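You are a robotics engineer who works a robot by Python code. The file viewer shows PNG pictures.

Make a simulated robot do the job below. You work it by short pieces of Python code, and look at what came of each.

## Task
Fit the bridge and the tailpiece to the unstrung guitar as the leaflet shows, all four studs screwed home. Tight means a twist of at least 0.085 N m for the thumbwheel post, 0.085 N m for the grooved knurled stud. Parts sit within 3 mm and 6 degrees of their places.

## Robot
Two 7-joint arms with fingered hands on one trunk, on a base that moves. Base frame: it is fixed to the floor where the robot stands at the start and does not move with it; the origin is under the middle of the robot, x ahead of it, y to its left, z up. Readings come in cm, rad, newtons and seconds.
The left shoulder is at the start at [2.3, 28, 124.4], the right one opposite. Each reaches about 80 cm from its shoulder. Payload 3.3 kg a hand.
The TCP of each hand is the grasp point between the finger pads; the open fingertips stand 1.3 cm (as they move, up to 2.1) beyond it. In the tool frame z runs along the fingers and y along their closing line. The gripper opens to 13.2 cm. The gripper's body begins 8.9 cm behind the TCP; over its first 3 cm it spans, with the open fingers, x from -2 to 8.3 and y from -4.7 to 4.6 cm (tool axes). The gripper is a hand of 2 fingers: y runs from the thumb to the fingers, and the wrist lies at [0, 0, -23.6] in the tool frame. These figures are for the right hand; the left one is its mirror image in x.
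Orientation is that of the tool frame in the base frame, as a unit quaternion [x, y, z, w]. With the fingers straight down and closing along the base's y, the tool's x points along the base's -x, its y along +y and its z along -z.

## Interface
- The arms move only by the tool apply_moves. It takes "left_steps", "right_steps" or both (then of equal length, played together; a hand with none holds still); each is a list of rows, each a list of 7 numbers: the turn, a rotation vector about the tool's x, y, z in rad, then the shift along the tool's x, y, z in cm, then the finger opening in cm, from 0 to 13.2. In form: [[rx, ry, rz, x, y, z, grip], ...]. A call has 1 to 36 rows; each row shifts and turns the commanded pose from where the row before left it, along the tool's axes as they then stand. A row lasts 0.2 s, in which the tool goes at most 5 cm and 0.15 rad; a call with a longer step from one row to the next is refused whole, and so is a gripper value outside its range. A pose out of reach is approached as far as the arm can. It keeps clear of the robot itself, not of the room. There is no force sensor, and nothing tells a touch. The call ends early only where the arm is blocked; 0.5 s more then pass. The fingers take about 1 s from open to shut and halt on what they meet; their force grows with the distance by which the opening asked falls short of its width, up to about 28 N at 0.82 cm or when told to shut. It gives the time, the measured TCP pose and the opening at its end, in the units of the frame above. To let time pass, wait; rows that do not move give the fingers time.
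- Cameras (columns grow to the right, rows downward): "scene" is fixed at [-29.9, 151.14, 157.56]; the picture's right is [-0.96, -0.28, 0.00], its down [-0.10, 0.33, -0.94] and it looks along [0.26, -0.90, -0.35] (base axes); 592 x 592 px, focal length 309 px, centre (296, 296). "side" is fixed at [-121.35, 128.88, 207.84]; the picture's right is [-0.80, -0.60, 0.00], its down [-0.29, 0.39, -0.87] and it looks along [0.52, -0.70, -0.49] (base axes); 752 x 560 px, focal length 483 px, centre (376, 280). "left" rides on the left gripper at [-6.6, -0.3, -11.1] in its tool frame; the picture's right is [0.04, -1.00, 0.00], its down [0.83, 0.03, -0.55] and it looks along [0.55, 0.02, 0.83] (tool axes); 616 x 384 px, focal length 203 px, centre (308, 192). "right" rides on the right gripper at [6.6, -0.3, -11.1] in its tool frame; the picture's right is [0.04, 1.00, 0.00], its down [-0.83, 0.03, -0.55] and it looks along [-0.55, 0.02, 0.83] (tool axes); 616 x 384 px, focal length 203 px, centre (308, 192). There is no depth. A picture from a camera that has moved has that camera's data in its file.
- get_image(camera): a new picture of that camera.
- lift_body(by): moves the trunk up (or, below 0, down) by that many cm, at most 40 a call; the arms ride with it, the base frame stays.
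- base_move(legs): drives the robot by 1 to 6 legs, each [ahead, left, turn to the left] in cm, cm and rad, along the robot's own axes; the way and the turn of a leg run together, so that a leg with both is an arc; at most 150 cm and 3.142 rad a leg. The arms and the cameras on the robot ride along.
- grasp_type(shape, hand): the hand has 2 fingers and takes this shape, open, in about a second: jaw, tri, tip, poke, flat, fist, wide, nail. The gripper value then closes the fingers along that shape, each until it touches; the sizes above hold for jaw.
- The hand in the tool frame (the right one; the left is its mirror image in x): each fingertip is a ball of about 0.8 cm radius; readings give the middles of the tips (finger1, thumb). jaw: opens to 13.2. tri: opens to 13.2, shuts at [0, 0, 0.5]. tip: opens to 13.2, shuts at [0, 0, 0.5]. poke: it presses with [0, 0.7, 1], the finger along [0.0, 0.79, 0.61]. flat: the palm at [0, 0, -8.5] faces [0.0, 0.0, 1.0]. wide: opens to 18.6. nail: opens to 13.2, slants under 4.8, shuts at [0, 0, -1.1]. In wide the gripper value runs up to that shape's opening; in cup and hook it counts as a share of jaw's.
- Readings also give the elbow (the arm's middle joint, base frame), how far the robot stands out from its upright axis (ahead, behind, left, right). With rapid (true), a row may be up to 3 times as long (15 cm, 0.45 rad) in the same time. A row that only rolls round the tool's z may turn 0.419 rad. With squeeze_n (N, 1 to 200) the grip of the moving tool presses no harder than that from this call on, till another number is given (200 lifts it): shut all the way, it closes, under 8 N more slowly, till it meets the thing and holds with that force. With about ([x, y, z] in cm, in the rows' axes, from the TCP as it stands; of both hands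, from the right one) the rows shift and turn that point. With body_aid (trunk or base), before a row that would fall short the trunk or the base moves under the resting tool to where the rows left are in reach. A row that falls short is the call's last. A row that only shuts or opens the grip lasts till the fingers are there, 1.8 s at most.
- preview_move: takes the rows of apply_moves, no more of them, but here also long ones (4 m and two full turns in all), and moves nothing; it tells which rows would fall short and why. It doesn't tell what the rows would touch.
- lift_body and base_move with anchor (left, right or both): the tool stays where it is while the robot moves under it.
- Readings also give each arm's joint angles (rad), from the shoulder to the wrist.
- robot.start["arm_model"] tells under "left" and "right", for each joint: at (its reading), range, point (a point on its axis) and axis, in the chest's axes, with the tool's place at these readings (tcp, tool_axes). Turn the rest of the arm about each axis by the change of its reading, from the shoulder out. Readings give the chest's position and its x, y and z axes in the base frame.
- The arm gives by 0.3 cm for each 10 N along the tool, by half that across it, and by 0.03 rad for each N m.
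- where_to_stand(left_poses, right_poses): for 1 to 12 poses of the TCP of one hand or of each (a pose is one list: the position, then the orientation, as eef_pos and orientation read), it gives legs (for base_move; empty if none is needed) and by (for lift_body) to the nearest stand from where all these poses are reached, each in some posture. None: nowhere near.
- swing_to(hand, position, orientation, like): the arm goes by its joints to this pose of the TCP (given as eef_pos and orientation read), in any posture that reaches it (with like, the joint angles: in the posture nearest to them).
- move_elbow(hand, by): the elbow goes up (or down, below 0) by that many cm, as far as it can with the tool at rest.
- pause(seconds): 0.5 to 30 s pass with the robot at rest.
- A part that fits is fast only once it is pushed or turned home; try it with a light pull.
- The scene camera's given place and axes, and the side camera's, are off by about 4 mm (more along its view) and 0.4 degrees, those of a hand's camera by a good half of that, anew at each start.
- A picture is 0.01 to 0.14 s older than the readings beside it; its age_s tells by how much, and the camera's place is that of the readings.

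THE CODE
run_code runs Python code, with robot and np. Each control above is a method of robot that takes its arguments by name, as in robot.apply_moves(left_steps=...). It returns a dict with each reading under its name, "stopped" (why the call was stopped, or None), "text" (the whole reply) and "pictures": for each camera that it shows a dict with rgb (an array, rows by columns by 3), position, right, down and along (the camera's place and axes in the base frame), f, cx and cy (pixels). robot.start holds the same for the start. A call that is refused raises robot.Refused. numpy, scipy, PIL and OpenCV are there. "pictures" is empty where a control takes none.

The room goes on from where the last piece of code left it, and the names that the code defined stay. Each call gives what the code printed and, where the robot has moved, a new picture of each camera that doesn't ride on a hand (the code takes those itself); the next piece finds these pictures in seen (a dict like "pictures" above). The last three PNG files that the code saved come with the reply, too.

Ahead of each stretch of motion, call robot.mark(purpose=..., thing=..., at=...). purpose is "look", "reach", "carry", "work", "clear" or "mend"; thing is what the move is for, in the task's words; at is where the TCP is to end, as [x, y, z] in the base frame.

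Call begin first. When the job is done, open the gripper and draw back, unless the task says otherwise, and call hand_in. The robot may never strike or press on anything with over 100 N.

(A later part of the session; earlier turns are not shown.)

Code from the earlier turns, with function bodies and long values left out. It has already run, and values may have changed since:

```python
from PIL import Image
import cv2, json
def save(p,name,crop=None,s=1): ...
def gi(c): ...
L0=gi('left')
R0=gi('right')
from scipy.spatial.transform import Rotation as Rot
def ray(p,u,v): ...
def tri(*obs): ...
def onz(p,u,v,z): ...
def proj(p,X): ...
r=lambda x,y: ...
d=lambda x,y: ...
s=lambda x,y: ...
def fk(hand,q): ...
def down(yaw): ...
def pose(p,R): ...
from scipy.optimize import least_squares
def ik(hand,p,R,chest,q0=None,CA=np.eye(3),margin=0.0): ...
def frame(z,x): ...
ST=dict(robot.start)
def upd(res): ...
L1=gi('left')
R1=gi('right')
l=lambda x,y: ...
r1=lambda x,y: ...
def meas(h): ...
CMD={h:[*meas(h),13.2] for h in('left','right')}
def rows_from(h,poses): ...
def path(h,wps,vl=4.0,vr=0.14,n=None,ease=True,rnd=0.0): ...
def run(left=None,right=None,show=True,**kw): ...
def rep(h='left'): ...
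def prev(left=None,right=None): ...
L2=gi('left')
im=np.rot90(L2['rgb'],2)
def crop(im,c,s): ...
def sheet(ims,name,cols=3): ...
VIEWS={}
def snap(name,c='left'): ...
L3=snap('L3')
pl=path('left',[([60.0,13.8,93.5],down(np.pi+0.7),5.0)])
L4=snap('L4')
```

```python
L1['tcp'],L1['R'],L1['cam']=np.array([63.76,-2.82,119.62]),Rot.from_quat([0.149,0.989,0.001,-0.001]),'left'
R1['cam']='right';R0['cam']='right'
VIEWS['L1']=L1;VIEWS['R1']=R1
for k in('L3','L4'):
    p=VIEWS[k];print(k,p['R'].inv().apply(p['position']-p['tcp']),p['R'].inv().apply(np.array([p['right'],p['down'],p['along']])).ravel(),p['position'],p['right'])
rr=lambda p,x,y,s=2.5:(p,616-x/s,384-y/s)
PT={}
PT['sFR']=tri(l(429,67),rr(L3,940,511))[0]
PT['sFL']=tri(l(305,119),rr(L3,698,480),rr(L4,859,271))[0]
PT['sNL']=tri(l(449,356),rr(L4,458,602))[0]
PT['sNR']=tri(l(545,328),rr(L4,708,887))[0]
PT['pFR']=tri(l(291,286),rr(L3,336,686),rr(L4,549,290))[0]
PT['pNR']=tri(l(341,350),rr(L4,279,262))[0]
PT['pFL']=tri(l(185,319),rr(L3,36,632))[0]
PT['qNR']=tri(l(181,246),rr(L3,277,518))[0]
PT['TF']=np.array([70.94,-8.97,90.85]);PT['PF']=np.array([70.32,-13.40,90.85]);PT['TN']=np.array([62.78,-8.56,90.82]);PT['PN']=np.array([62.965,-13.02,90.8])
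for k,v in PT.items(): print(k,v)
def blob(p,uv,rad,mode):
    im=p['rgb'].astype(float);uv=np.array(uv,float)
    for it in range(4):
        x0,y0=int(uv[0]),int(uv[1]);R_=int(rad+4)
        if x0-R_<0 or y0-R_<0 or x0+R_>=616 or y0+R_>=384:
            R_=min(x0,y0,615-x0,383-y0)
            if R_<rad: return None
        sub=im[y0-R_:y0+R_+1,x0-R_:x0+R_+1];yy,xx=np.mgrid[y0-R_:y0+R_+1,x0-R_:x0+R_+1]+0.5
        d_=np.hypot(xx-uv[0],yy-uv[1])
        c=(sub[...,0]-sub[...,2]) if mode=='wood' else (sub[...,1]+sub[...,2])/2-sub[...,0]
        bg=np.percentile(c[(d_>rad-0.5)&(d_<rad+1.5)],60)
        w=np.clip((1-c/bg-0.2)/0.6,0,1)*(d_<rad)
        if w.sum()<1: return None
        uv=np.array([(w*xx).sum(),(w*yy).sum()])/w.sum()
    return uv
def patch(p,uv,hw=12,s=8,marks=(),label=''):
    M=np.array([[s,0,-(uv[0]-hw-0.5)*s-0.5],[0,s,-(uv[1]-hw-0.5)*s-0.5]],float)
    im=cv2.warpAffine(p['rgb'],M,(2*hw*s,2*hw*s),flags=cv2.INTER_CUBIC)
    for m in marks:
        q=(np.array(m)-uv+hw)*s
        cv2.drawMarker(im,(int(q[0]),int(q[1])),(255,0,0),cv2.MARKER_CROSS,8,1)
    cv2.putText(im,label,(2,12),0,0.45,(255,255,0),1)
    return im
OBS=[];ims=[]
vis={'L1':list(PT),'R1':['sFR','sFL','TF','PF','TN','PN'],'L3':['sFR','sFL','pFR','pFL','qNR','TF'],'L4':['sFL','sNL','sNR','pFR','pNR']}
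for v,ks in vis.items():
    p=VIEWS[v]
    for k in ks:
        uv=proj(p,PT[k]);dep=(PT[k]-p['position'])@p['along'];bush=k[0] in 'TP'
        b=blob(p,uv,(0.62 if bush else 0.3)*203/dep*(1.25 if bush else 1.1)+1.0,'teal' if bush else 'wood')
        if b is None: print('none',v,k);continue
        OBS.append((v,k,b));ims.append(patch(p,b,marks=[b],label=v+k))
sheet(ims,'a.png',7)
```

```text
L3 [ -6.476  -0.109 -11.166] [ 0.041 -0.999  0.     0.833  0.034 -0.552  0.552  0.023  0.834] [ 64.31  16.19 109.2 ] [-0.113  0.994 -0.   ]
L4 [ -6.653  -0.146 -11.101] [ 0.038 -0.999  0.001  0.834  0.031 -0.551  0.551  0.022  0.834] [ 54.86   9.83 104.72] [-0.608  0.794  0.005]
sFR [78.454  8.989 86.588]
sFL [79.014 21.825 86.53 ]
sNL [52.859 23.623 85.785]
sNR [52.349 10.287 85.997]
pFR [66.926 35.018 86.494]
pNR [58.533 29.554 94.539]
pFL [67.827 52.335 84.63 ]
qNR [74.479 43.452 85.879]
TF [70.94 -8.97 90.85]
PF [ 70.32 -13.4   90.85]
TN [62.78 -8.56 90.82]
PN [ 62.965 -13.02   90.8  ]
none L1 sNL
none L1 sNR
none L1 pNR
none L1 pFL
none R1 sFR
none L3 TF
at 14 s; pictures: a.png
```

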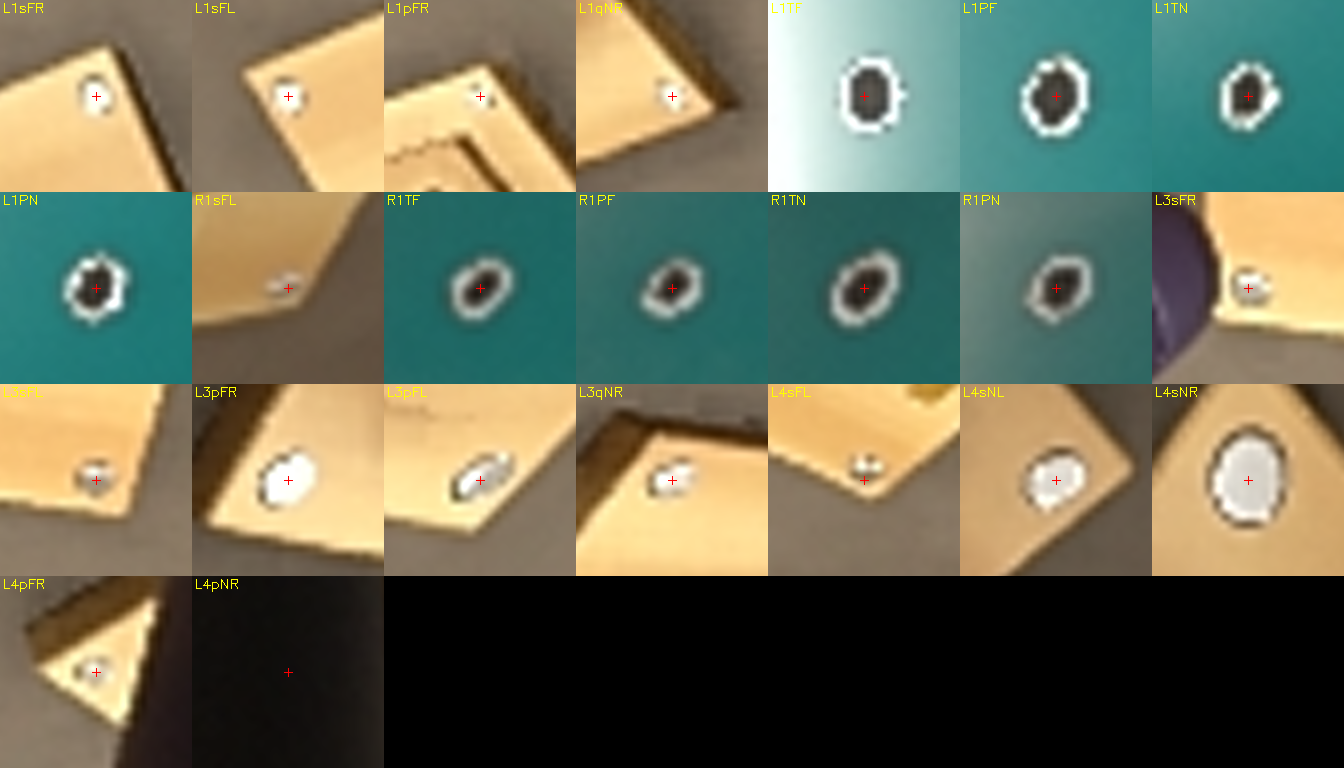

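```python
for i in range(2):
    res=robot.get_image(camera='left');print(res['text']);print({k:v for k,v in res['pictures']['left'].items() if k!='rgb'})
print(L4['tcp'],L4['R'].as_quat(),L4['position'])
for p in (L0,):
    R_=Rot.from_quat(robot.start['left_orientation']);print(R_.inv().apply(p['position']-robot.start['left_eef_pos']),R_.inv().apply(np.array([p['right'],p['down'],p['along']])).ravel())
print(L1['R'].inv().apply(L1['position']-L1['tcp']),L1['R'].inv().apply(np.array([L1['right'],L1['down'],L1['along']])).ravel())
```

```text
taken
{'position': array([ 54.86,   9.83, 104.72]), 'right': array([-0.608,  0.794,  0.005]), 'down': array([0.666, 0.506, 0.548]), 'along': array([ 0.432,  0.336, -0.837]), 'f': 202.9, 'cx': 308.0, 'cy': 192.0, 'age_s': 0.015}
taken
{'position': array([ 54.86,   9.83, 104.72]), 'right': array([-0.608,  0.794,  0.005]), 'down': array([0.666, 0.506, 0.548]), 'along': array([ 0.432,  0.336, -0.837]), 'f': 202.9, 'cx': 308.0, 'cy': 192.0, 'age_s': 0.015}
[60.   13.98 93.59] [ 0.941  0.339 -0.003 -0.002] [ 54.86   9.83 104.72]
[ -6.545  -0.23  -11.166] [ 0.038 -0.999  0.     0.834  0.032 -0.551  0.551  0.021  0.834]
[ -6.626  -0.306 -11.146] [ 0.042 -0.999 -0.     0.832  0.035 -0.554  0.553  0.023  0.833]
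at 14 s; pictures: none, as the robot has not moved
```

```python
l7=lambda x,y:np.array([135+x/7,20+y/7])
q25=lambda x,y:np.array([616-x/2.5,384-y/2.5])
q5=lambda x,y:np.array([616-180-x/5,384-170-y/5])
man=[('L1','sNL',l7(627,1105)),('L1','sNR',l7(960,1007)),('L1','pNR',l7(248,1085)),('L1','pFR',l7(70,858)),
('L1','bFR',l7(787,778)),('L1','bFL',l7(527,858)),('L4','bFR',q5(792,336)),('L4','bFL',q5(440,68)),('L3','bFL',q25(636,884)),('L3','bFR',q25(903,939)),
('L1','hL',l7(434,692)),('L1','hR',l7(665,615)),('L3','hL',q25(690,709)),('L3','hR',q25(890,745)),('L4','hL',q25(767,379)),
('L3','TF',q25(1523,693)),('L4','sFL',q25(859,270.5)),('L1','TF',np.array([329.5,40])),('R1','sFR',np.array([616-616/7,384-220-131/7])),('R1','sFL',np.array([616-125/7,384-220-220/7])),('R1','hR',np.array([616-246/7,384-220-574/7]))]
sheet([patch(VIEWS[v],uv,8,12,[uv],v+k) for v,k,uv in man],'a.png',7)
```

```text
at 14 s; pictures: a.png
```

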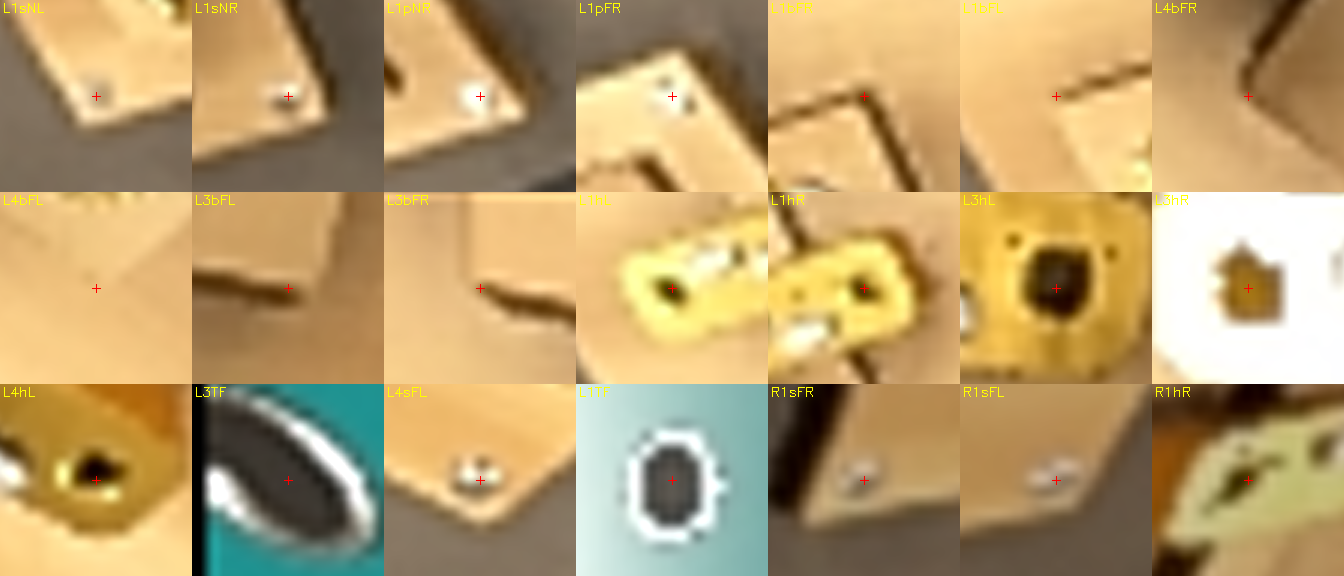

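```python
cor={('L1','pNR'):(-0.2,0),('L1','sNR'):(-0.1,0),('L1','bFR'):(-0.2,0.5),('L1','bFL'):(-0.2,0.3),('L4','bFL'):(0.6,-0.3),('L3','bFL'):(1.8,-0.4),('L3','bFR'):(-0.9,-0.6),('L3','hL'):(0.1,-0.4),('L3','hR'):(0.2,0),('L4','hL'):(0,-0.5),('L4','sFL'):(-0.2,-0.4),('L1','TF'):(0,0.4),('R1','sFR'):(-0.3,-0.2),('R1','sFL'):(-0.1,-0.5),('R1','hR'):(-0.6,-0.2),('L3','TF'):(-0.8,-1.0)}
O={(v,k):b for v,k,b in OBS if (v,k) not in (('L4','pNR'),('L3','pFL'))}
for v,k,uv in man: O[(v,k)]=uv+np.array(cor.get((v,k),(0,0)))
O.pop(('L1','pNR'))
def axes(p):
    A=np.c_[p['right'],p['down'],p['along']];u,_,vt=np.linalg.svd(A);return u@vt
MOUNT={'left':np.zeros(6),'right':np.zeros(6)};DV={}
def cal(p,m=None,dv=None):
    m=MOUNT[p['cam']] if m is None else m
    A=axes(p);pos=np.array(p['position'])+A@m[:3];A=A@Rot.from_rotvec(m[3:]).as_matrix()
    if dv is not None: pos=pos+dv[:3];A=Rot.from_rotvec(dv[3:]).as_matrix()@A
    q=dict(p);q.update(position=pos,right=A[:,0],down=A[:,1],along=A[:,2]);return q
def C(v): return cal(VIEWS[v],dv=DV.get(v))
def BA(sp=0.04,sr=0.0015,spx=0.35,verbose=True,planes=(('sFR','sFL','sNL','sNR','pFR','qNR'),('TF','PF','TN','PN'),('bFR','bFL'),('hL','hR'))):
    ks=sorted({k for v,k in O});vs=sorted({v for v,k in O})
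    for k in ks:
        if k not in PT or True:
            ob=[(cal(VIEWS[v]),*O[(v,k)]) for v in vs if (v,k) in O]
            if len(ob)>1: PT[k]=tri(*ob)[0]
    x0=np.r_[MOUNT['left'],MOUNT['right'],np.zeros(6*len(vs)),np.concatenate([PT[k] for k in ks])]
    def un(x): return {'left':x[:6],'right':x[6:12]},{v:x[12+6*i:18+6*i] for i,v in enumerate(vs)},{k:x[12+6*len(vs)+3*i:15+6*len(vs)+3*i] for i,k in enumerate(ks)}
    def f(x):
        m,dv,P=un(x);cs={v:cal(VIEWS[v],m[VIEWS[v]['cam']],dv[v]) for v in vs}
        e=[(proj(cs[v],P[k])-uv)/spx for (v,k),uv in O.items()]
        e+=[m[h]/np.array([.2,.2,.2,.004,.004,.004]) for h in m]+[dv[v]/np.array([sp]*3+[sr]*3) for v in vs]
        for pl_ in planes:
            z=np.array([P[k][2] for k in pl_ if k in P]);e.append((z-z.mean())/0.04)
        return np.concatenate(e)
    s_=least_squares(f,x0,loss='soft_l1',f_scale=2.0);m,dv,P=un(s_.x);MOUNT.update(m);DV.update(dv);PT.update(P)
    sd=np.sqrt(np.diag(np.linalg.inv(s_.jac.T@s_.jac)));ms,_,Ps=un(sd)
    if verbose:
        for h in m: print(h,m[h][:3],m[h][3:]*1000,'sd',ms[h][:3],ms[h][3:]*1000)
        for v in vs: print(v,dv[v][:3],dv[v][3:]*1000)
        for k in ks: print(k,P[k],Ps[k])
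        e=s_.fun[:2*len(O)].reshape(-1,2)*spx;print('rms',np.sqrt((e**2).mean()),[(a,b.round(1)) for a,b in zip(O,e) if np.abs(b).max()>0.7])
BA()
```

```text
left [-0.116  0.073  0.05 ] [-1.563  1.718  2.535] sd [0.085 0.118 0.15 ] [2.197 2.204 2.561]
right [-0.08  -0.116 -0.087] [ 0.901  1.659 -0.438] sd [0.136 0.154 0.17 ] [3.286 2.765 2.86 ]
L1 [-0.009 -0.002  0.003] [-0.214  0.522  0.74 ]
L3 [-0.019  0.031 -0.018] [ 0.805  0.99  -0.556]
L4 [ 0.037 -0.026  0.015] [-0.298 -1.111 -0.32 ]
R1 [-0.006 -0.002  0.   ] [0.184 0.081 0.178]
PF [ 70.086 -13.381  90.724] [0.08  0.07  0.201]
PN [ 62.698 -13.06   90.722] [0.08  0.072 0.201]
TF [70.701 -8.902 90.72 ] [0.068 0.066 0.194]
TN [62.508 -8.513 90.734] [0.073 0.07  0.2  ]
bFL [62.091 20.543 87.795] [0.071 0.094 0.212]
bFR [61.69  11.62  87.795] [0.06  0.063 0.21 ]
hL [67.441 19.541 88.64 ] [0.069 0.088 0.205]
hR [67.078 12.152 88.651] [0.057 0.063 0.202]
pFR [66.933 34.691 86.866] [0.1   0.153 0.218]
qNR [74.223 42.374 86.87 ] [0.126 0.191 0.219]
sFL [78.867 21.63  86.865] [0.092 0.1   0.216]
sFR [78.258  8.978 86.876] [0.074 0.067 0.213]
sNL [53.177 22.837 86.868] [0.098 0.121 0.219]
sNR [52.593 10.161 86.867] [0.089 0.072 0.219]
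rms 0.12914102947939385 []
at 14 s; pictures: none, as the robot has not moved
```

```python
def overlay(p,uv,hw,s,curves,label='',col=(255,0,0)):
    im=patch(p,uv,hw,s,label=label)
    for cv in curves:
        q=((np.array(cv)-uv+hw)*s-0.5)
        if q.ndim==1: cv2.drawMarker(im,(int(round(q[0])),int(round(q[1]))),col,cv2.MARKER_CROSS,8,1)
        else: cv2.polylines(im,[(q*16).astype(np.int32)],False,col,1,cv2.LINE_AA,4)
    return im
def circ(p,c,rad,n=(0,0,1)):
    n=np.array(n,float);n/=np.linalg.norm(n);a=np.cross(n,[0.3,0.9,0.1]);a/=np.linalg.norm(a);b=np.cross(n,a)
    return [proj(p,np.array(c)+rad*(np.cos(t)*a+np.sin(t)*b)) for t in np.linspace(0,2*np.pi,49)]
def ball(p,c,rad): return circ(p,c,rad,np.array(c)-p['position'])
CAMT=np.array([-6.58,-0.25,-11.13]);CAMA=np.array([[0.039,-0.9992,0.0],[0.8335,0.0325,-0.5515],[0.5512,0.0215,0.834]]).T
def toolcam(p):
    q=dict(p);q.update(position=CAMT,right=CAMA[:,0],down=CAMA[:,1],along=CAMA[:,2],cam='left');return cal(q)
L2['tips']=robot.start['left_fingertips']
ims=[]
for p in (L2,L3,L4):
    t=toolcam(p)
    for c in p['tips']:
        ims.append(overlay(t,proj(t,c),24,8,[ball(t,c,0.8),proj(t,c)]))
sheet(ims,'a.png',2)
ims=[]
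for c in ([60.3,13.5,88.4],[55.5,18.7,88.4],[60.3,18.7,88.8],[55.3,13.8,88.8]):
    for v in ('L4','L1'):
        p=C(v);ims.append(patch(p,proj(p,c).round(),16,12,label=v+str(proj(p,c).round())))
sheet(ims,'b.png',4)
```

```text
at 14 s; pictures: a.png, b.png
```

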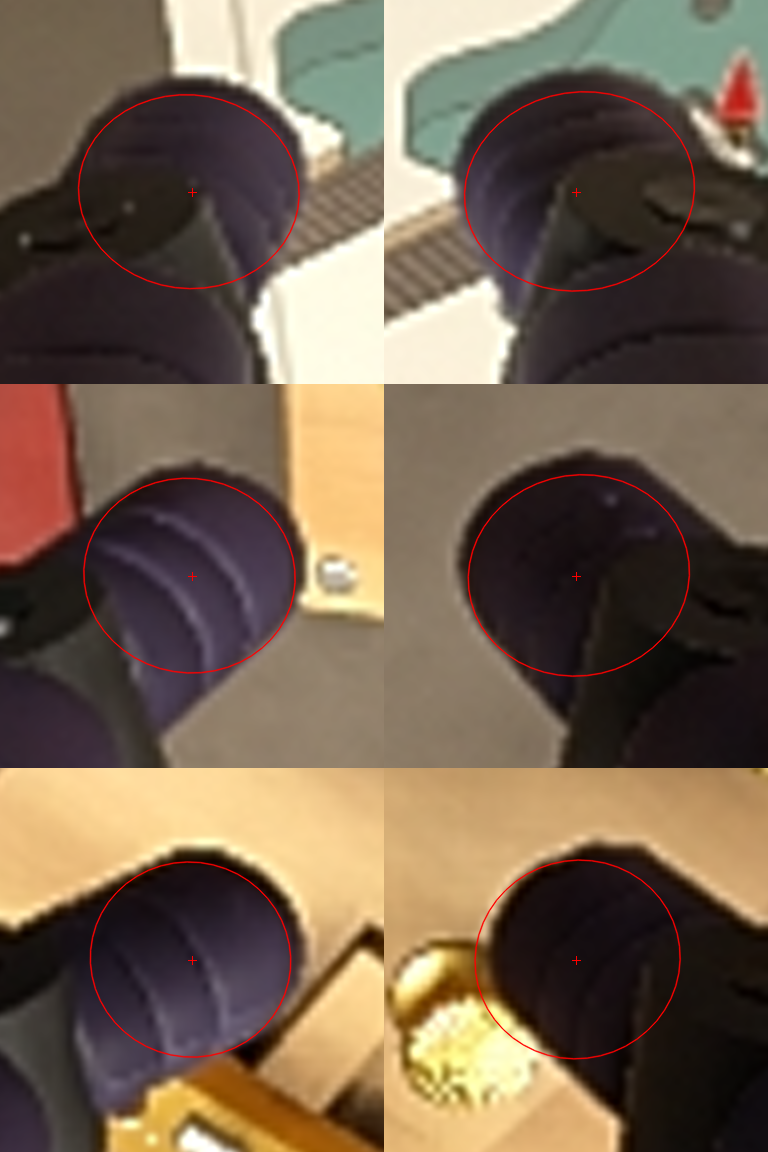

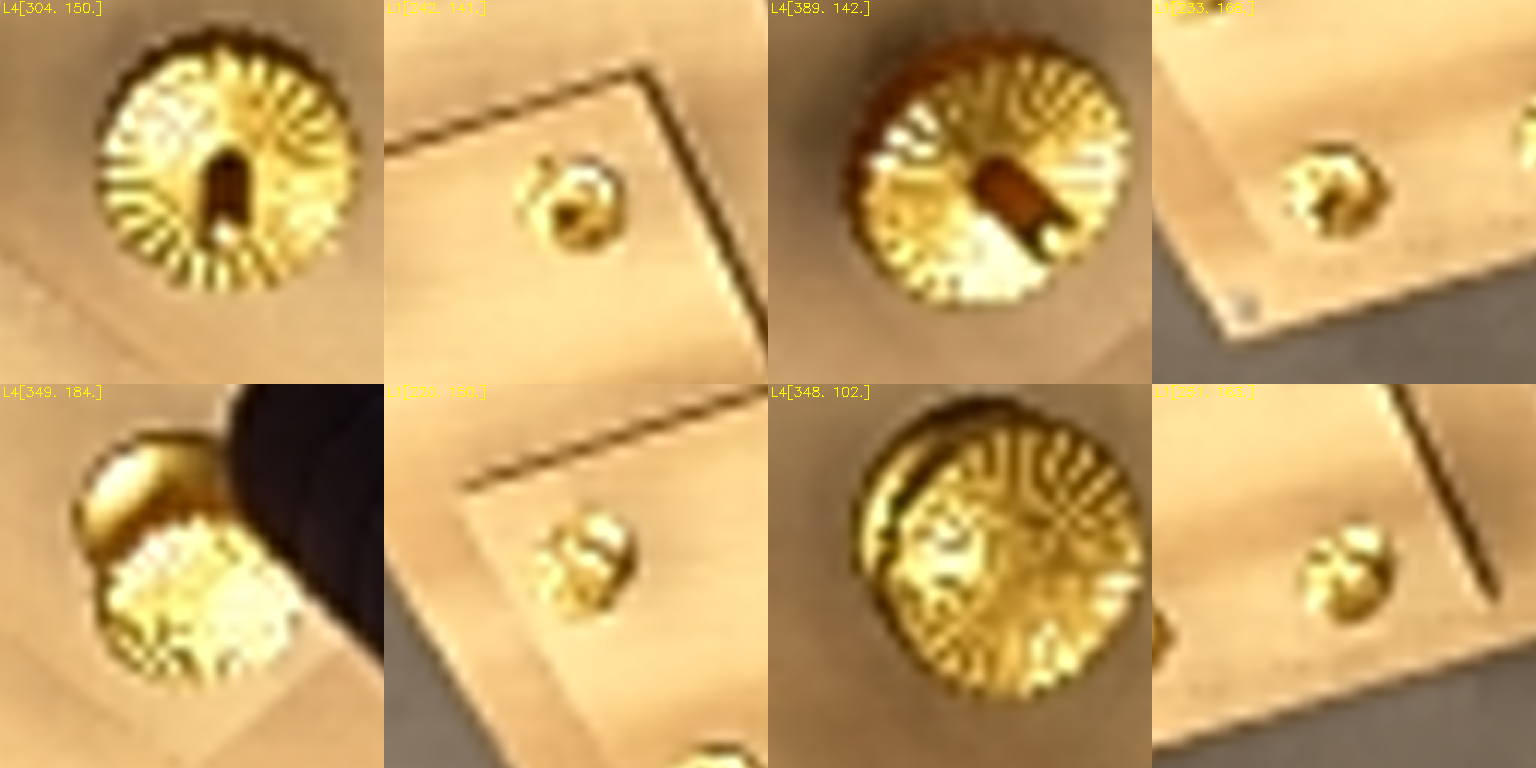

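```python
c4,c1,c3=C('L4'),C('L1'),C('L3')
A_=tri((c4,307.0,148.3),(c1,241.7,142.1));B_=tri((c4,392.0,141.3),(c1,232.3,168.0));print(A_,B_)
S1=tri((c4,349.7,186.0),(c1,219.8,150.2));S2=tri((c4,352.0,100.8),(c1,250.6,163.4));print(S1,S2)
def postc(p,c,zt): 
    c=np.array(c[:2]);return [circ(p,[*c,zt],0.9),circ(p,[*c,zt-0.5],0.9),circ(p,[*c,zt+0.9],0.18)]
def studc(p,c,zt,zb):
    c=np.array(c[:2]);return [circ(p,[*c,zt],0.8),circ(p,[*c,zb],0.8)]
ims=[]
for c in (A_[0],B_[0]):
    for p in (c4,c1): ims.append(overlay(p,proj(p,c),16,12,postc(p,c,c[2])))
for c in (S1[0],S2[0]):
    for p in (c4,c1): ims.append(overlay(p,proj(p,c),16,12,studc(p,c,c[2],88.0)))
sheet(ims,'a.png',4)
print(onz(c4,*q5(450,778),87.8),onz(c4,*q5(82,376),87.8))
sheet([patch(R1,proj(C('R1'),A_[0]),16,20)],'b.png')
```

```text
(array([60.114, 13.682, 88.198]), [0.01, 0.01]) (array([55.303, 19.002, 88.12 ]), [0.03, 0.03])
(array([60.327, 18.665, 89.157]), [0.01, 0.01]) (array([55.099, 14.041, 88.686]), [0.07, 0.07])
[53.35  11.962 87.8  ] [53.732 20.926 87.8  ]
at 14 s; pictures: a.png, b.png
```

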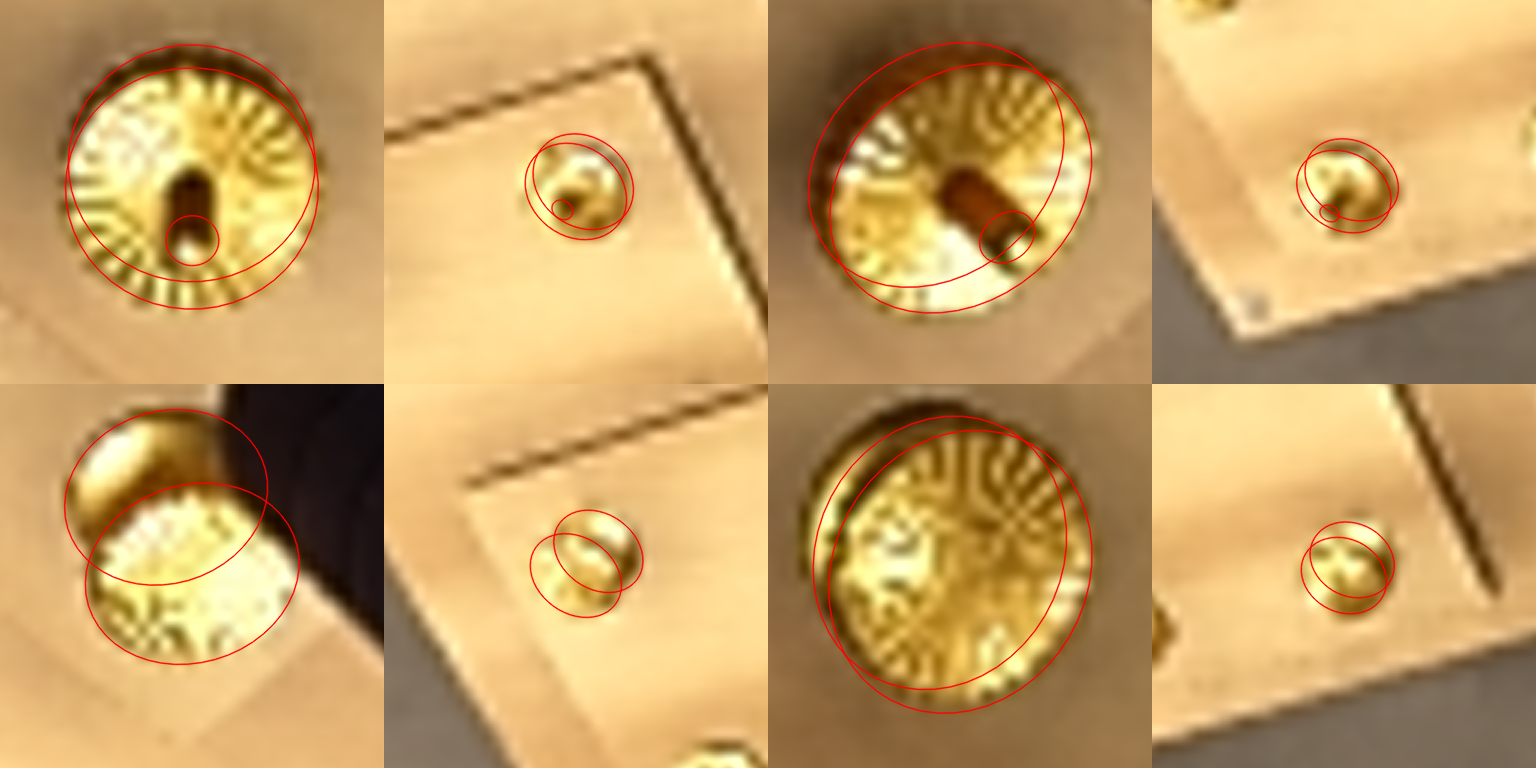

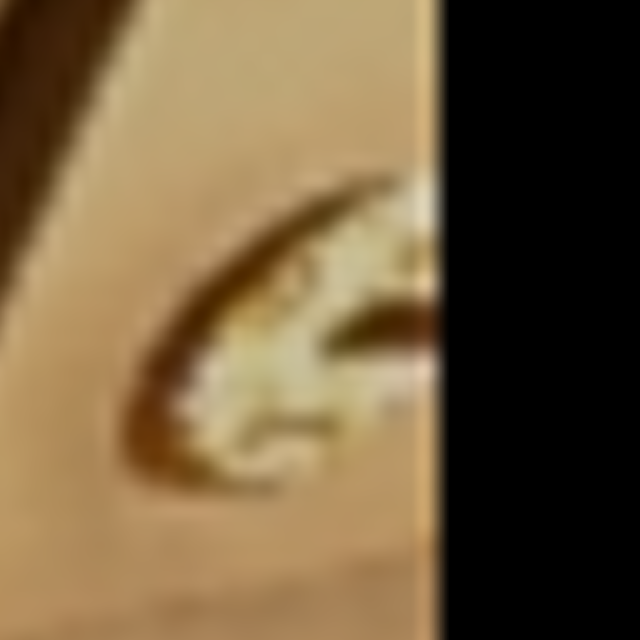

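```python
t4=toolcam(L4);t3=toolcam(L3)
def onx(p,uv,x):
    o,d=ray(p,*uv);return o+d*(x-o[0])/d[0]
for nm,t,pts in(('L4',t4,((570,516),(412,428),(972,510),(1075,405))),('L3',t3,((482,515),(368,412),(1048,497),(1127,392)))):
    print(nm,t['tips'],[onx(t,q25(*q),-1.0) for q in pts])
print(Rot.from_quat([0.15,0.989,0,-0.001]).inv().apply(R1['position']-np.array([58.67,-32.44,115.69])))
cr=C('R1')
sheet([patch(c1,np.array([380,48]),45,8),patch(cr,np.array([410,125]),45,8)],'a.png')
```

```text
L4 [[-0.02, 3.35, 0.5], [-0.05, -3.45, 0.42]] [array([-1.   , -4.195, -1.725]), array([-1.   , -5.755, -4.738]), array([-1.   ,  4.558, -1.349]), array([-1.   ,  5.149, -4.774])]
L3 [[-0.02, 5.79, 0.47], [-0.06, -5.91, 0.28]] [array([-1.   , -5.966, -1.898]), array([-1.   , -6.191, -5.151]), array([-1.   ,  6.062, -1.797]), array([-1.   ,  5.862, -5.052])]
[  6.505  -0.268 -11.137]
at 14 s; pictures: a.png
```

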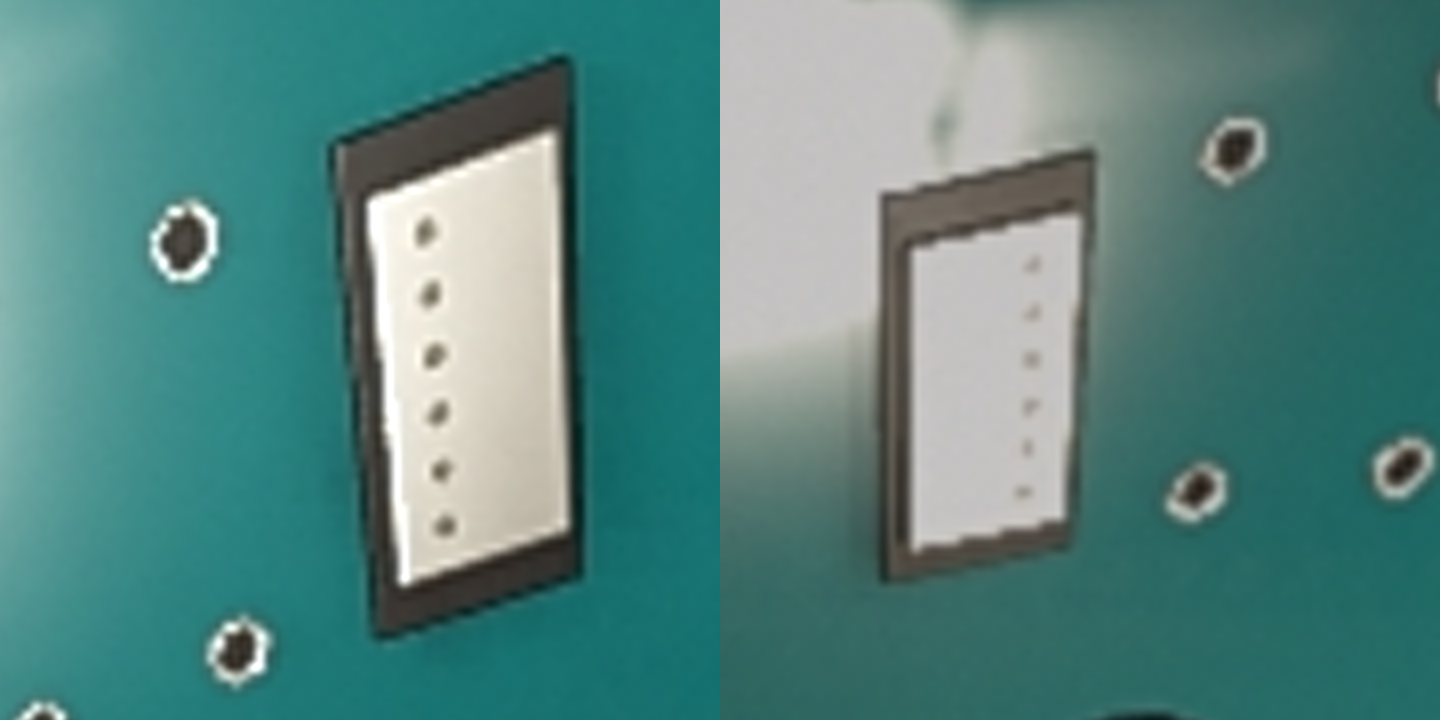

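```python
pa=lambda x,y:(c1,335+x/8,3+y/8);pb=lambda x,y:(cr,365+(x-720)/8,80+y/8)
print('ring far',tri(pa(338,148),pb(1070,547)));print('ring near',tri(pa(380,638),pb(1092,152)))
print('cover far',tri(pa(368,198),pb(1063,520)));print('cover near',tri(pa(402,587),pb(1080,214)))
print('pole',tri(pa(427,232),pb(1023,492)),tri(pa(446,526),pb(1033,263)))
CH=np.array(ST['chest position']);CA=np.array(ST['chest axes']).T
def obs_pose(cam,az,pitch):
    z=np.array([np.cos(az)*np.cos(pitch),np.sin(az)*np.cos(pitch),-np.sin(pitch)]);R_=frame(z,[0,0,1])
    return np.array(cam)-R_.apply([6.6,-0.3,-11.1]),R_
for cam,az,pt in (([46,-23,101],1.15,0.05),([46,-23,102],1.15,0.15),([50,-27,103],0.17,0.17),([47,-25,102],1.0,0.15)):
    p_,R_=obs_pose(cam,az,pt);q,e=ik('right',p_,R_,CH,CA=CA,q0=[0.4,.65,-.8,1.9,-.5,0,2.3])
    print(p_,q,round(e,2),[ (CH+CA@x).round(0) for x in (fk('right',q)[2][3],fk('right',q)[2][5])])
```

```text
ring far (array([ 70.51 , -16.314,  91.078]), [0.02, 0.02])
ring near (array([ 61.954, -15.915,  90.984]), [0.0, 0.0])
cover far (array([ 69.591, -16.628,  91.476]), [0.03, 0.03])
cover near (array([ 62.909, -16.351,  91.56 ]), [0.04, 0.04])
pole (array([ 68.674, -17.558,  91.574]), [0.01, 0.01]) (array([ 63.681, -17.32 ,  91.584]), [0.01, 0.01])
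[ 50.668 -13.305  93.853] [ 0.244  0.461 -1.016  1.658 -0.428  0.303  1.896] 0.0 [array([ 22., -51., 103.]), array([ 41., -35.,  95.])]
[ 50.354 -14.005  93.815] [ 0.248  0.5   -0.99   1.763 -0.475  0.155  1.947] 0.0 [array([ 21., -52., 104.]), array([ 41., -35.,  97.])]
[ 59.733 -25.634  94.617] [ 0.004  0.329 -1.122  1.87   0.65  -0.253  1.683] 0.0 [array([ 16., -45., 101.]), array([ 37., -30.,  99.])]
[ 52.65  -16.757  93.815] [ 0.177  0.524 -0.934  1.796 -0.369  0.107  1.949] 0.0 [array([ 20., -52., 104.]), array([ 40., -36.,  97.])]
at 14 s; pictures: none, as the robot has not moved
```

```python
def hand(p):
    """TCP pose worked out from the (steadier) camera reading"""
    Rh=Rot.from_matrix(axes(p)@CAMA.T);return np.array(p['position'])-Rh.apply(CAMT),Rh
def look(name,pr=True):
    p=snap(name);p['hp'],p['hR']=hand(p)
    if pr: print(name,'hand',p['hp'],'vs cmd',p['hp']-CMD['left'][0],(p['hR']*CMD['left'][1].inv()).as_rotvec(),'tips',p['tips'])
    return p
for v in('L3','L4'): print(hand(VIEWS[v])[0],hand(VIEWS[v])[1].as_euler('zyx'))
print(hand(L4)[0]-CMD['left'][0],(hand(L4)[1]*CMD['left'][1].inv()).as_rotvec())
CMD['left'][0],CMD['left'][1]=hand(L4)
YA=np.pi+0.7
pl=path('left',[([60.06,13.64,89.8],down(YA),3.0)],vl=1.2)
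run(left=pl)
L5=look('L5');c5=cal(L5)
PA=np.array([60.06,13.64,88.37])
t=toolcam(L5)
sheet([overlay(c5,proj(c5,PA),50,10,postc(c5,PA,88.37)+[ball(t,c,0.8) for c in L5['tips']])],'a.png')
```

```text
[70.905 16.94  98.102] [-0.152  0.005 -3.141]
[60.007 13.851 93.559] [-0.692 -0.007 -3.14 ]
[0.007 0.051 0.059] [ 0.001  0.007 -0.008]
left t 15.8 pos [60.1  13.72 89.73] err [ 0.04  0.08 -0.07] roterr [-0.001 -0.004  0.002] open 2.97 q [1.649, 0.997, -2.093, 2.199, -1.162, -0.243, 2.147]
L5 hand [60.167 13.617 89.797] vs cmd [ 0.107 -0.023 -0.003] [-0.002 -0.007  0.   ] tips [[-0.02, 2.23, 0.5], [0.01, -2.29, 0.41]]
at 16 s; pictures: scene, side, a.png
```

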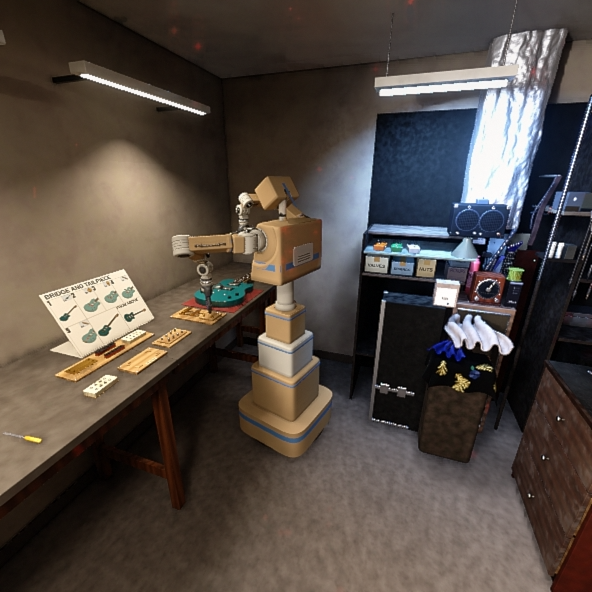

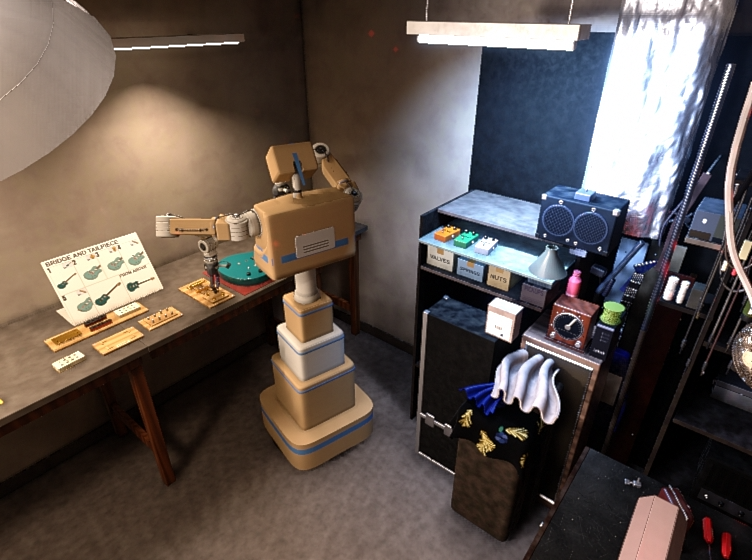

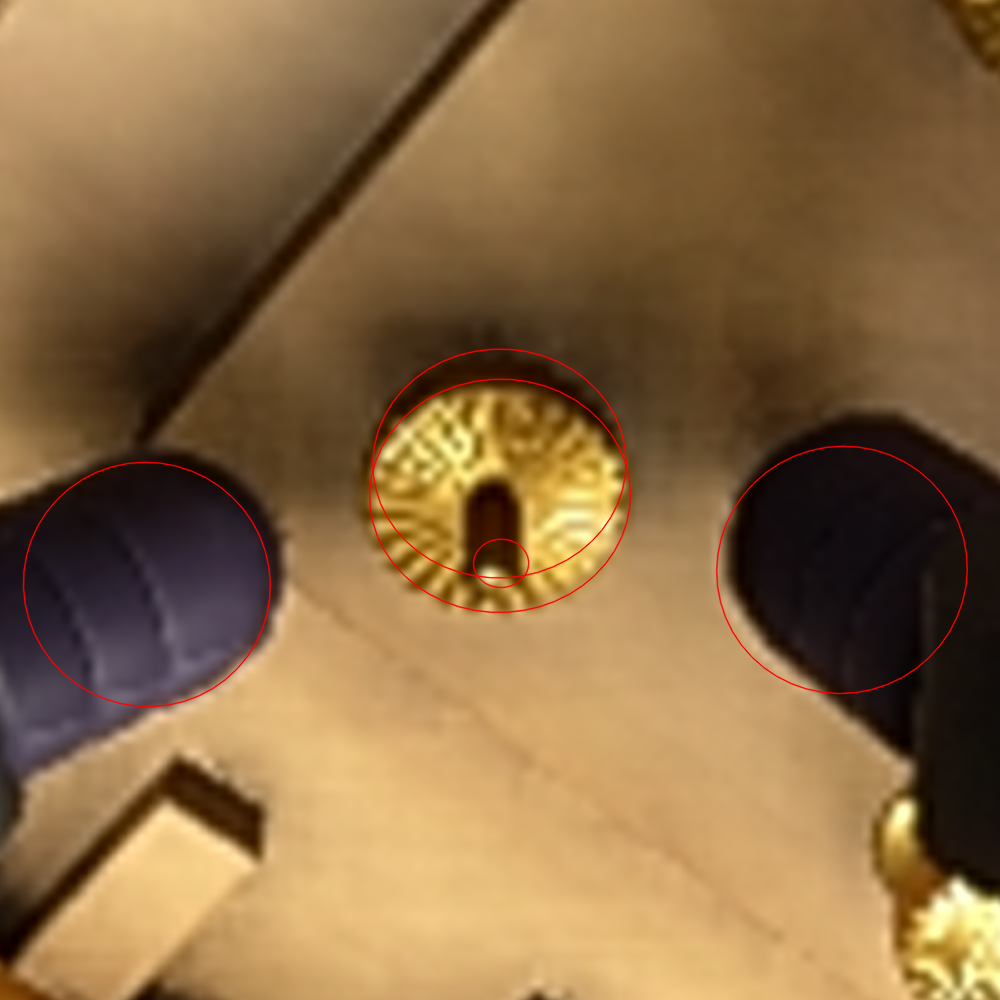

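```python
p0=CMD['left'][0]+np.array([0.03,-0.06,-0.65])
run(left=[(CMD['left'][0]+[0.03,-0.06,-0.35],down(YA),3.0),(p0,down(YA),3.0)])
L6=look('L6')
run(left=[(p0,down(YA),0.0)],squeeze_n=15)
L7=look('L7')
ims=[]
for p in(L6,L7):
    c=cal(p);t=toolcam(p);ims.append(overlay(c,proj(c,PA),45,8,postc(c,PA,88.37)+[ball(t,x,0.8) for x in p['tips']]))
sheet(ims,'a.png')
```

```text
left t 16.4 pos [60.19 13.44 89.44] err [ 0.1  -0.14  0.29] roterr [ 0.    -0.006  0.002] open 3.12 q [1.634, 0.99, -2.094, 2.185, -1.152, -0.253, 2.136]
L6 hand [60.184 13.586 89.501] vs cmd [0.094 0.006 0.351] [-0.002 -0.009 -0.002] tips [[0.0, 2.36, 0.49], [0.01, -2.29, 0.41]]
left t 17.1 pos [60.05 13.71 89.42] err [-0.04  0.13  0.27] roterr [ 0.003 -0.003  0.002] open 2.33 q [1.635, 0.988, -2.094, 2.183, -1.157, -0.246, 2.138]
L7 hand [60.102 13.571 89.385] vs cmd [ 0.012 -0.009  0.235] [ 0.004 -0.002 -0.002] tips [[-0.05, 1.69, 0.54], [0.08, -2.1, 0.48]]
at 17 s; pictures: scene, side, a.png
```

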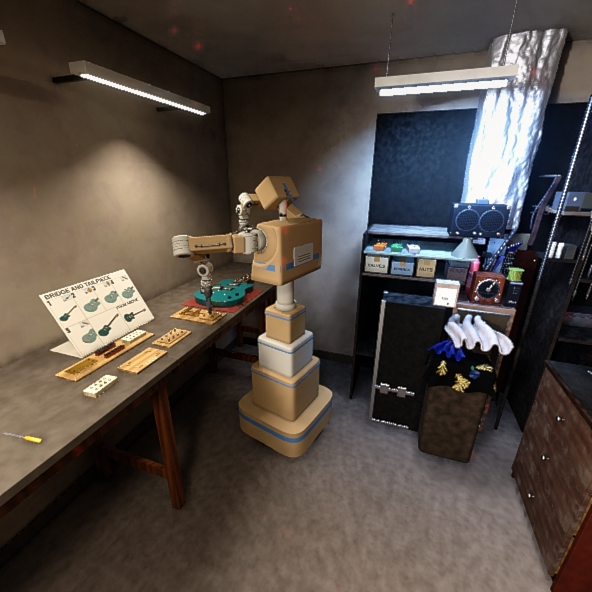

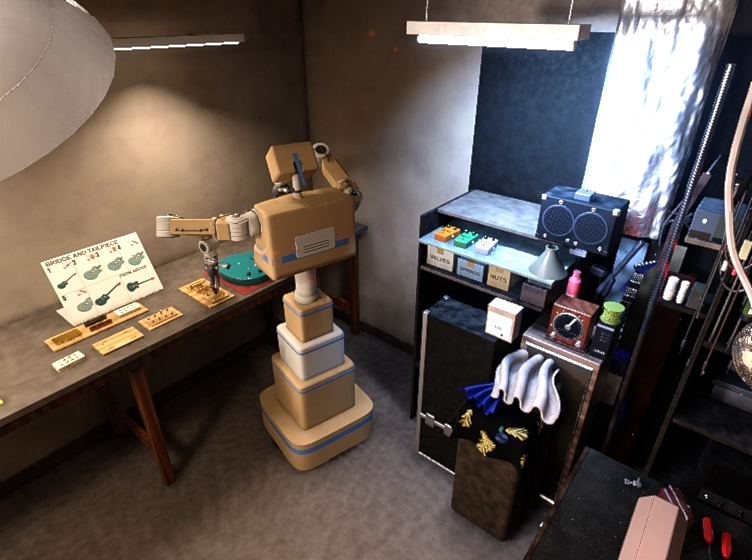

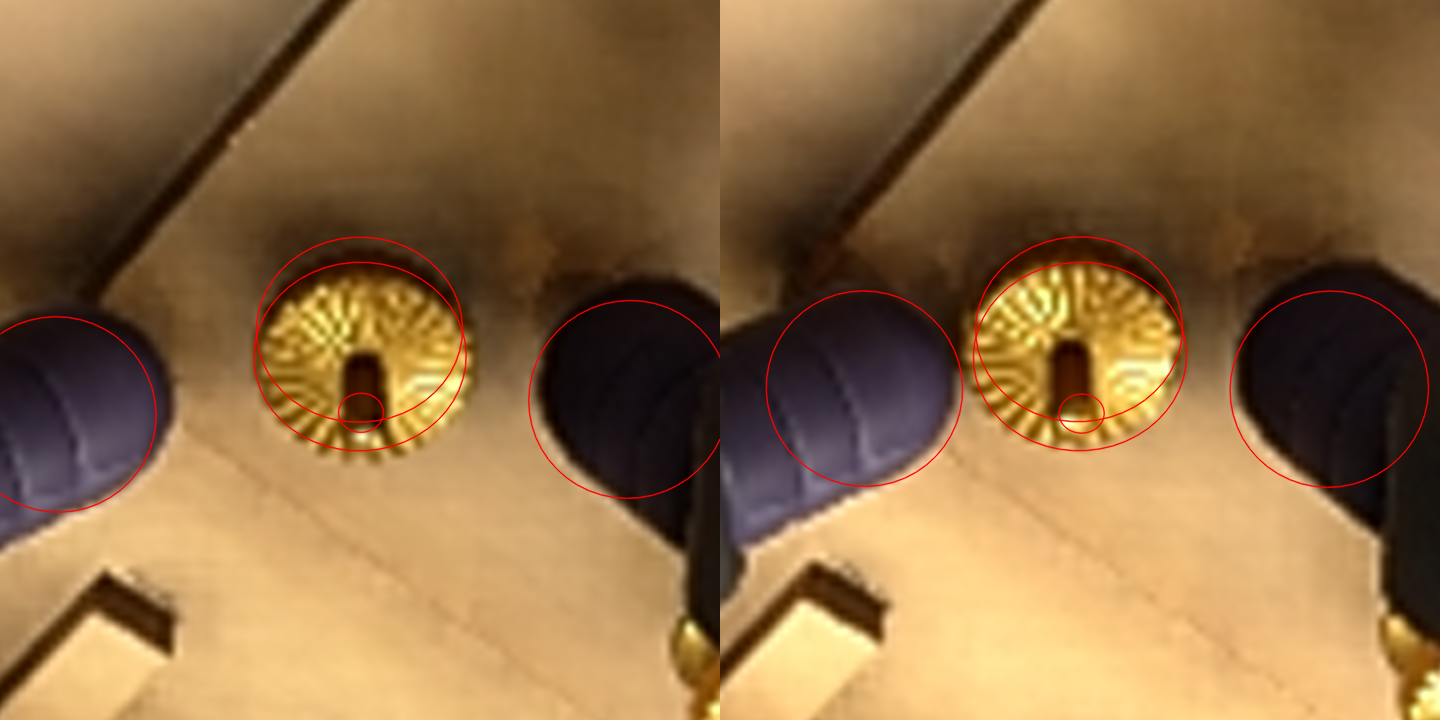

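```python
L8=look('L8')
c=cal(L8);t=toolcam(L8)
sheet([overlay(c,proj(c,PA),45,8,[ball(t,x,0.8) for x in L8['tips']]),patch(c,proj(c,PA),120,3)],'a.png')
```

```text
L8 hand [60.102 13.571 89.385] vs cmd [ 0.012 -0.009  0.235] [ 0.004 -0.002 -0.002] tips [[-0.05, 1.69, 0.54], [0.08, -2.1, 0.48]]
at 17 s; pictures: a.png
```

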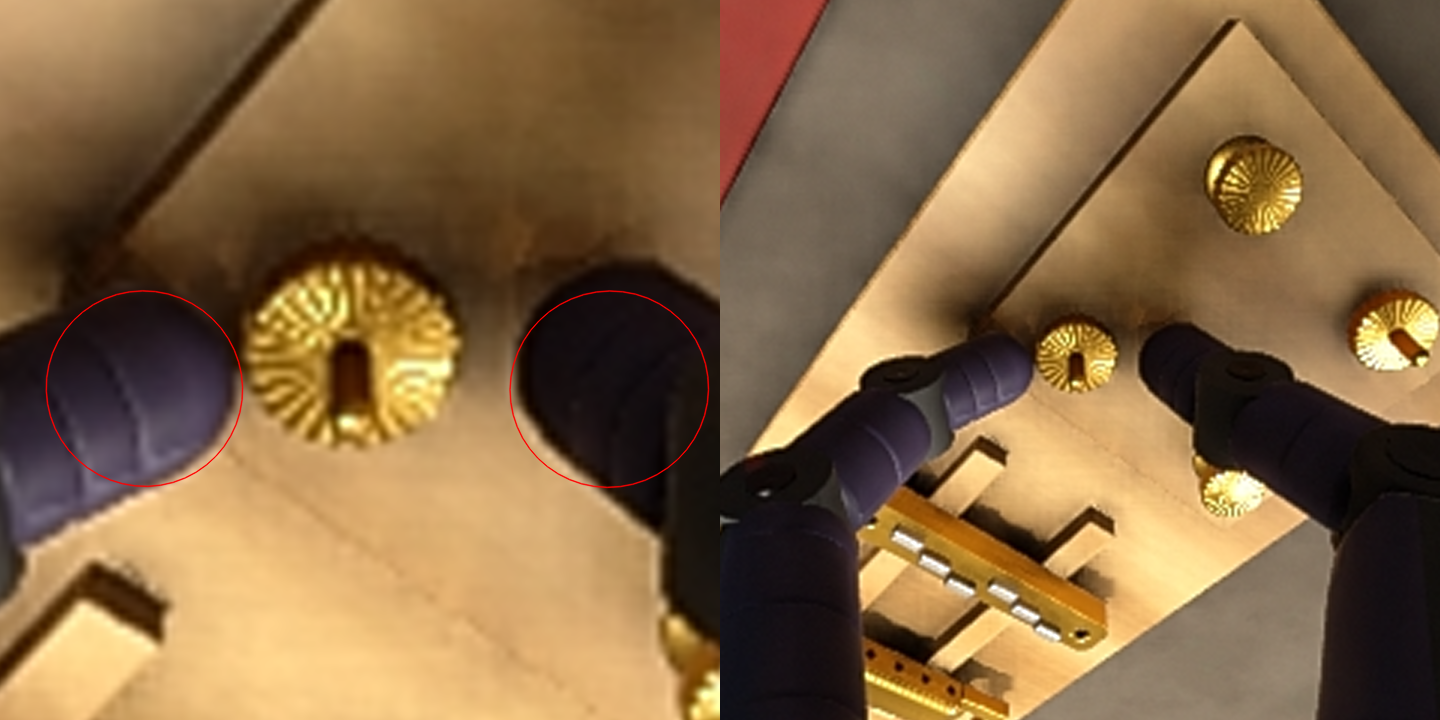

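```python
p1=p0+[0,0,0.3]
run(left=[(p1,down(YA),0.0)]*3)
L8=look('L8')
c=cal(L8);t=toolcam(L8)
sheet([overlay(c,proj(c,PA),45,8,[ball(t,x,0.8) for x in L8['tips']]),patch(c,proj(c,PA),120,3)],'a.png')
```

```text
left t 18.2 pos [60.18 13.65 89.63] err [0.09 0.07 0.18] roterr [-0.003 -0.01   0.   ] open 1.09 q [1.639, 0.991, -2.091, 2.192, -1.157, -0.248, 2.143]
L8 hand [60.173 13.564 89.53 ] vs cmd [ 0.083 -0.016  0.08 ] [-0.003 -0.008  0.   ] tips [[-0.05, 0.86, 0.55], [-0.05, -1.24, 0.28]]
at 18 s; pictures: scene, side, a.png
```

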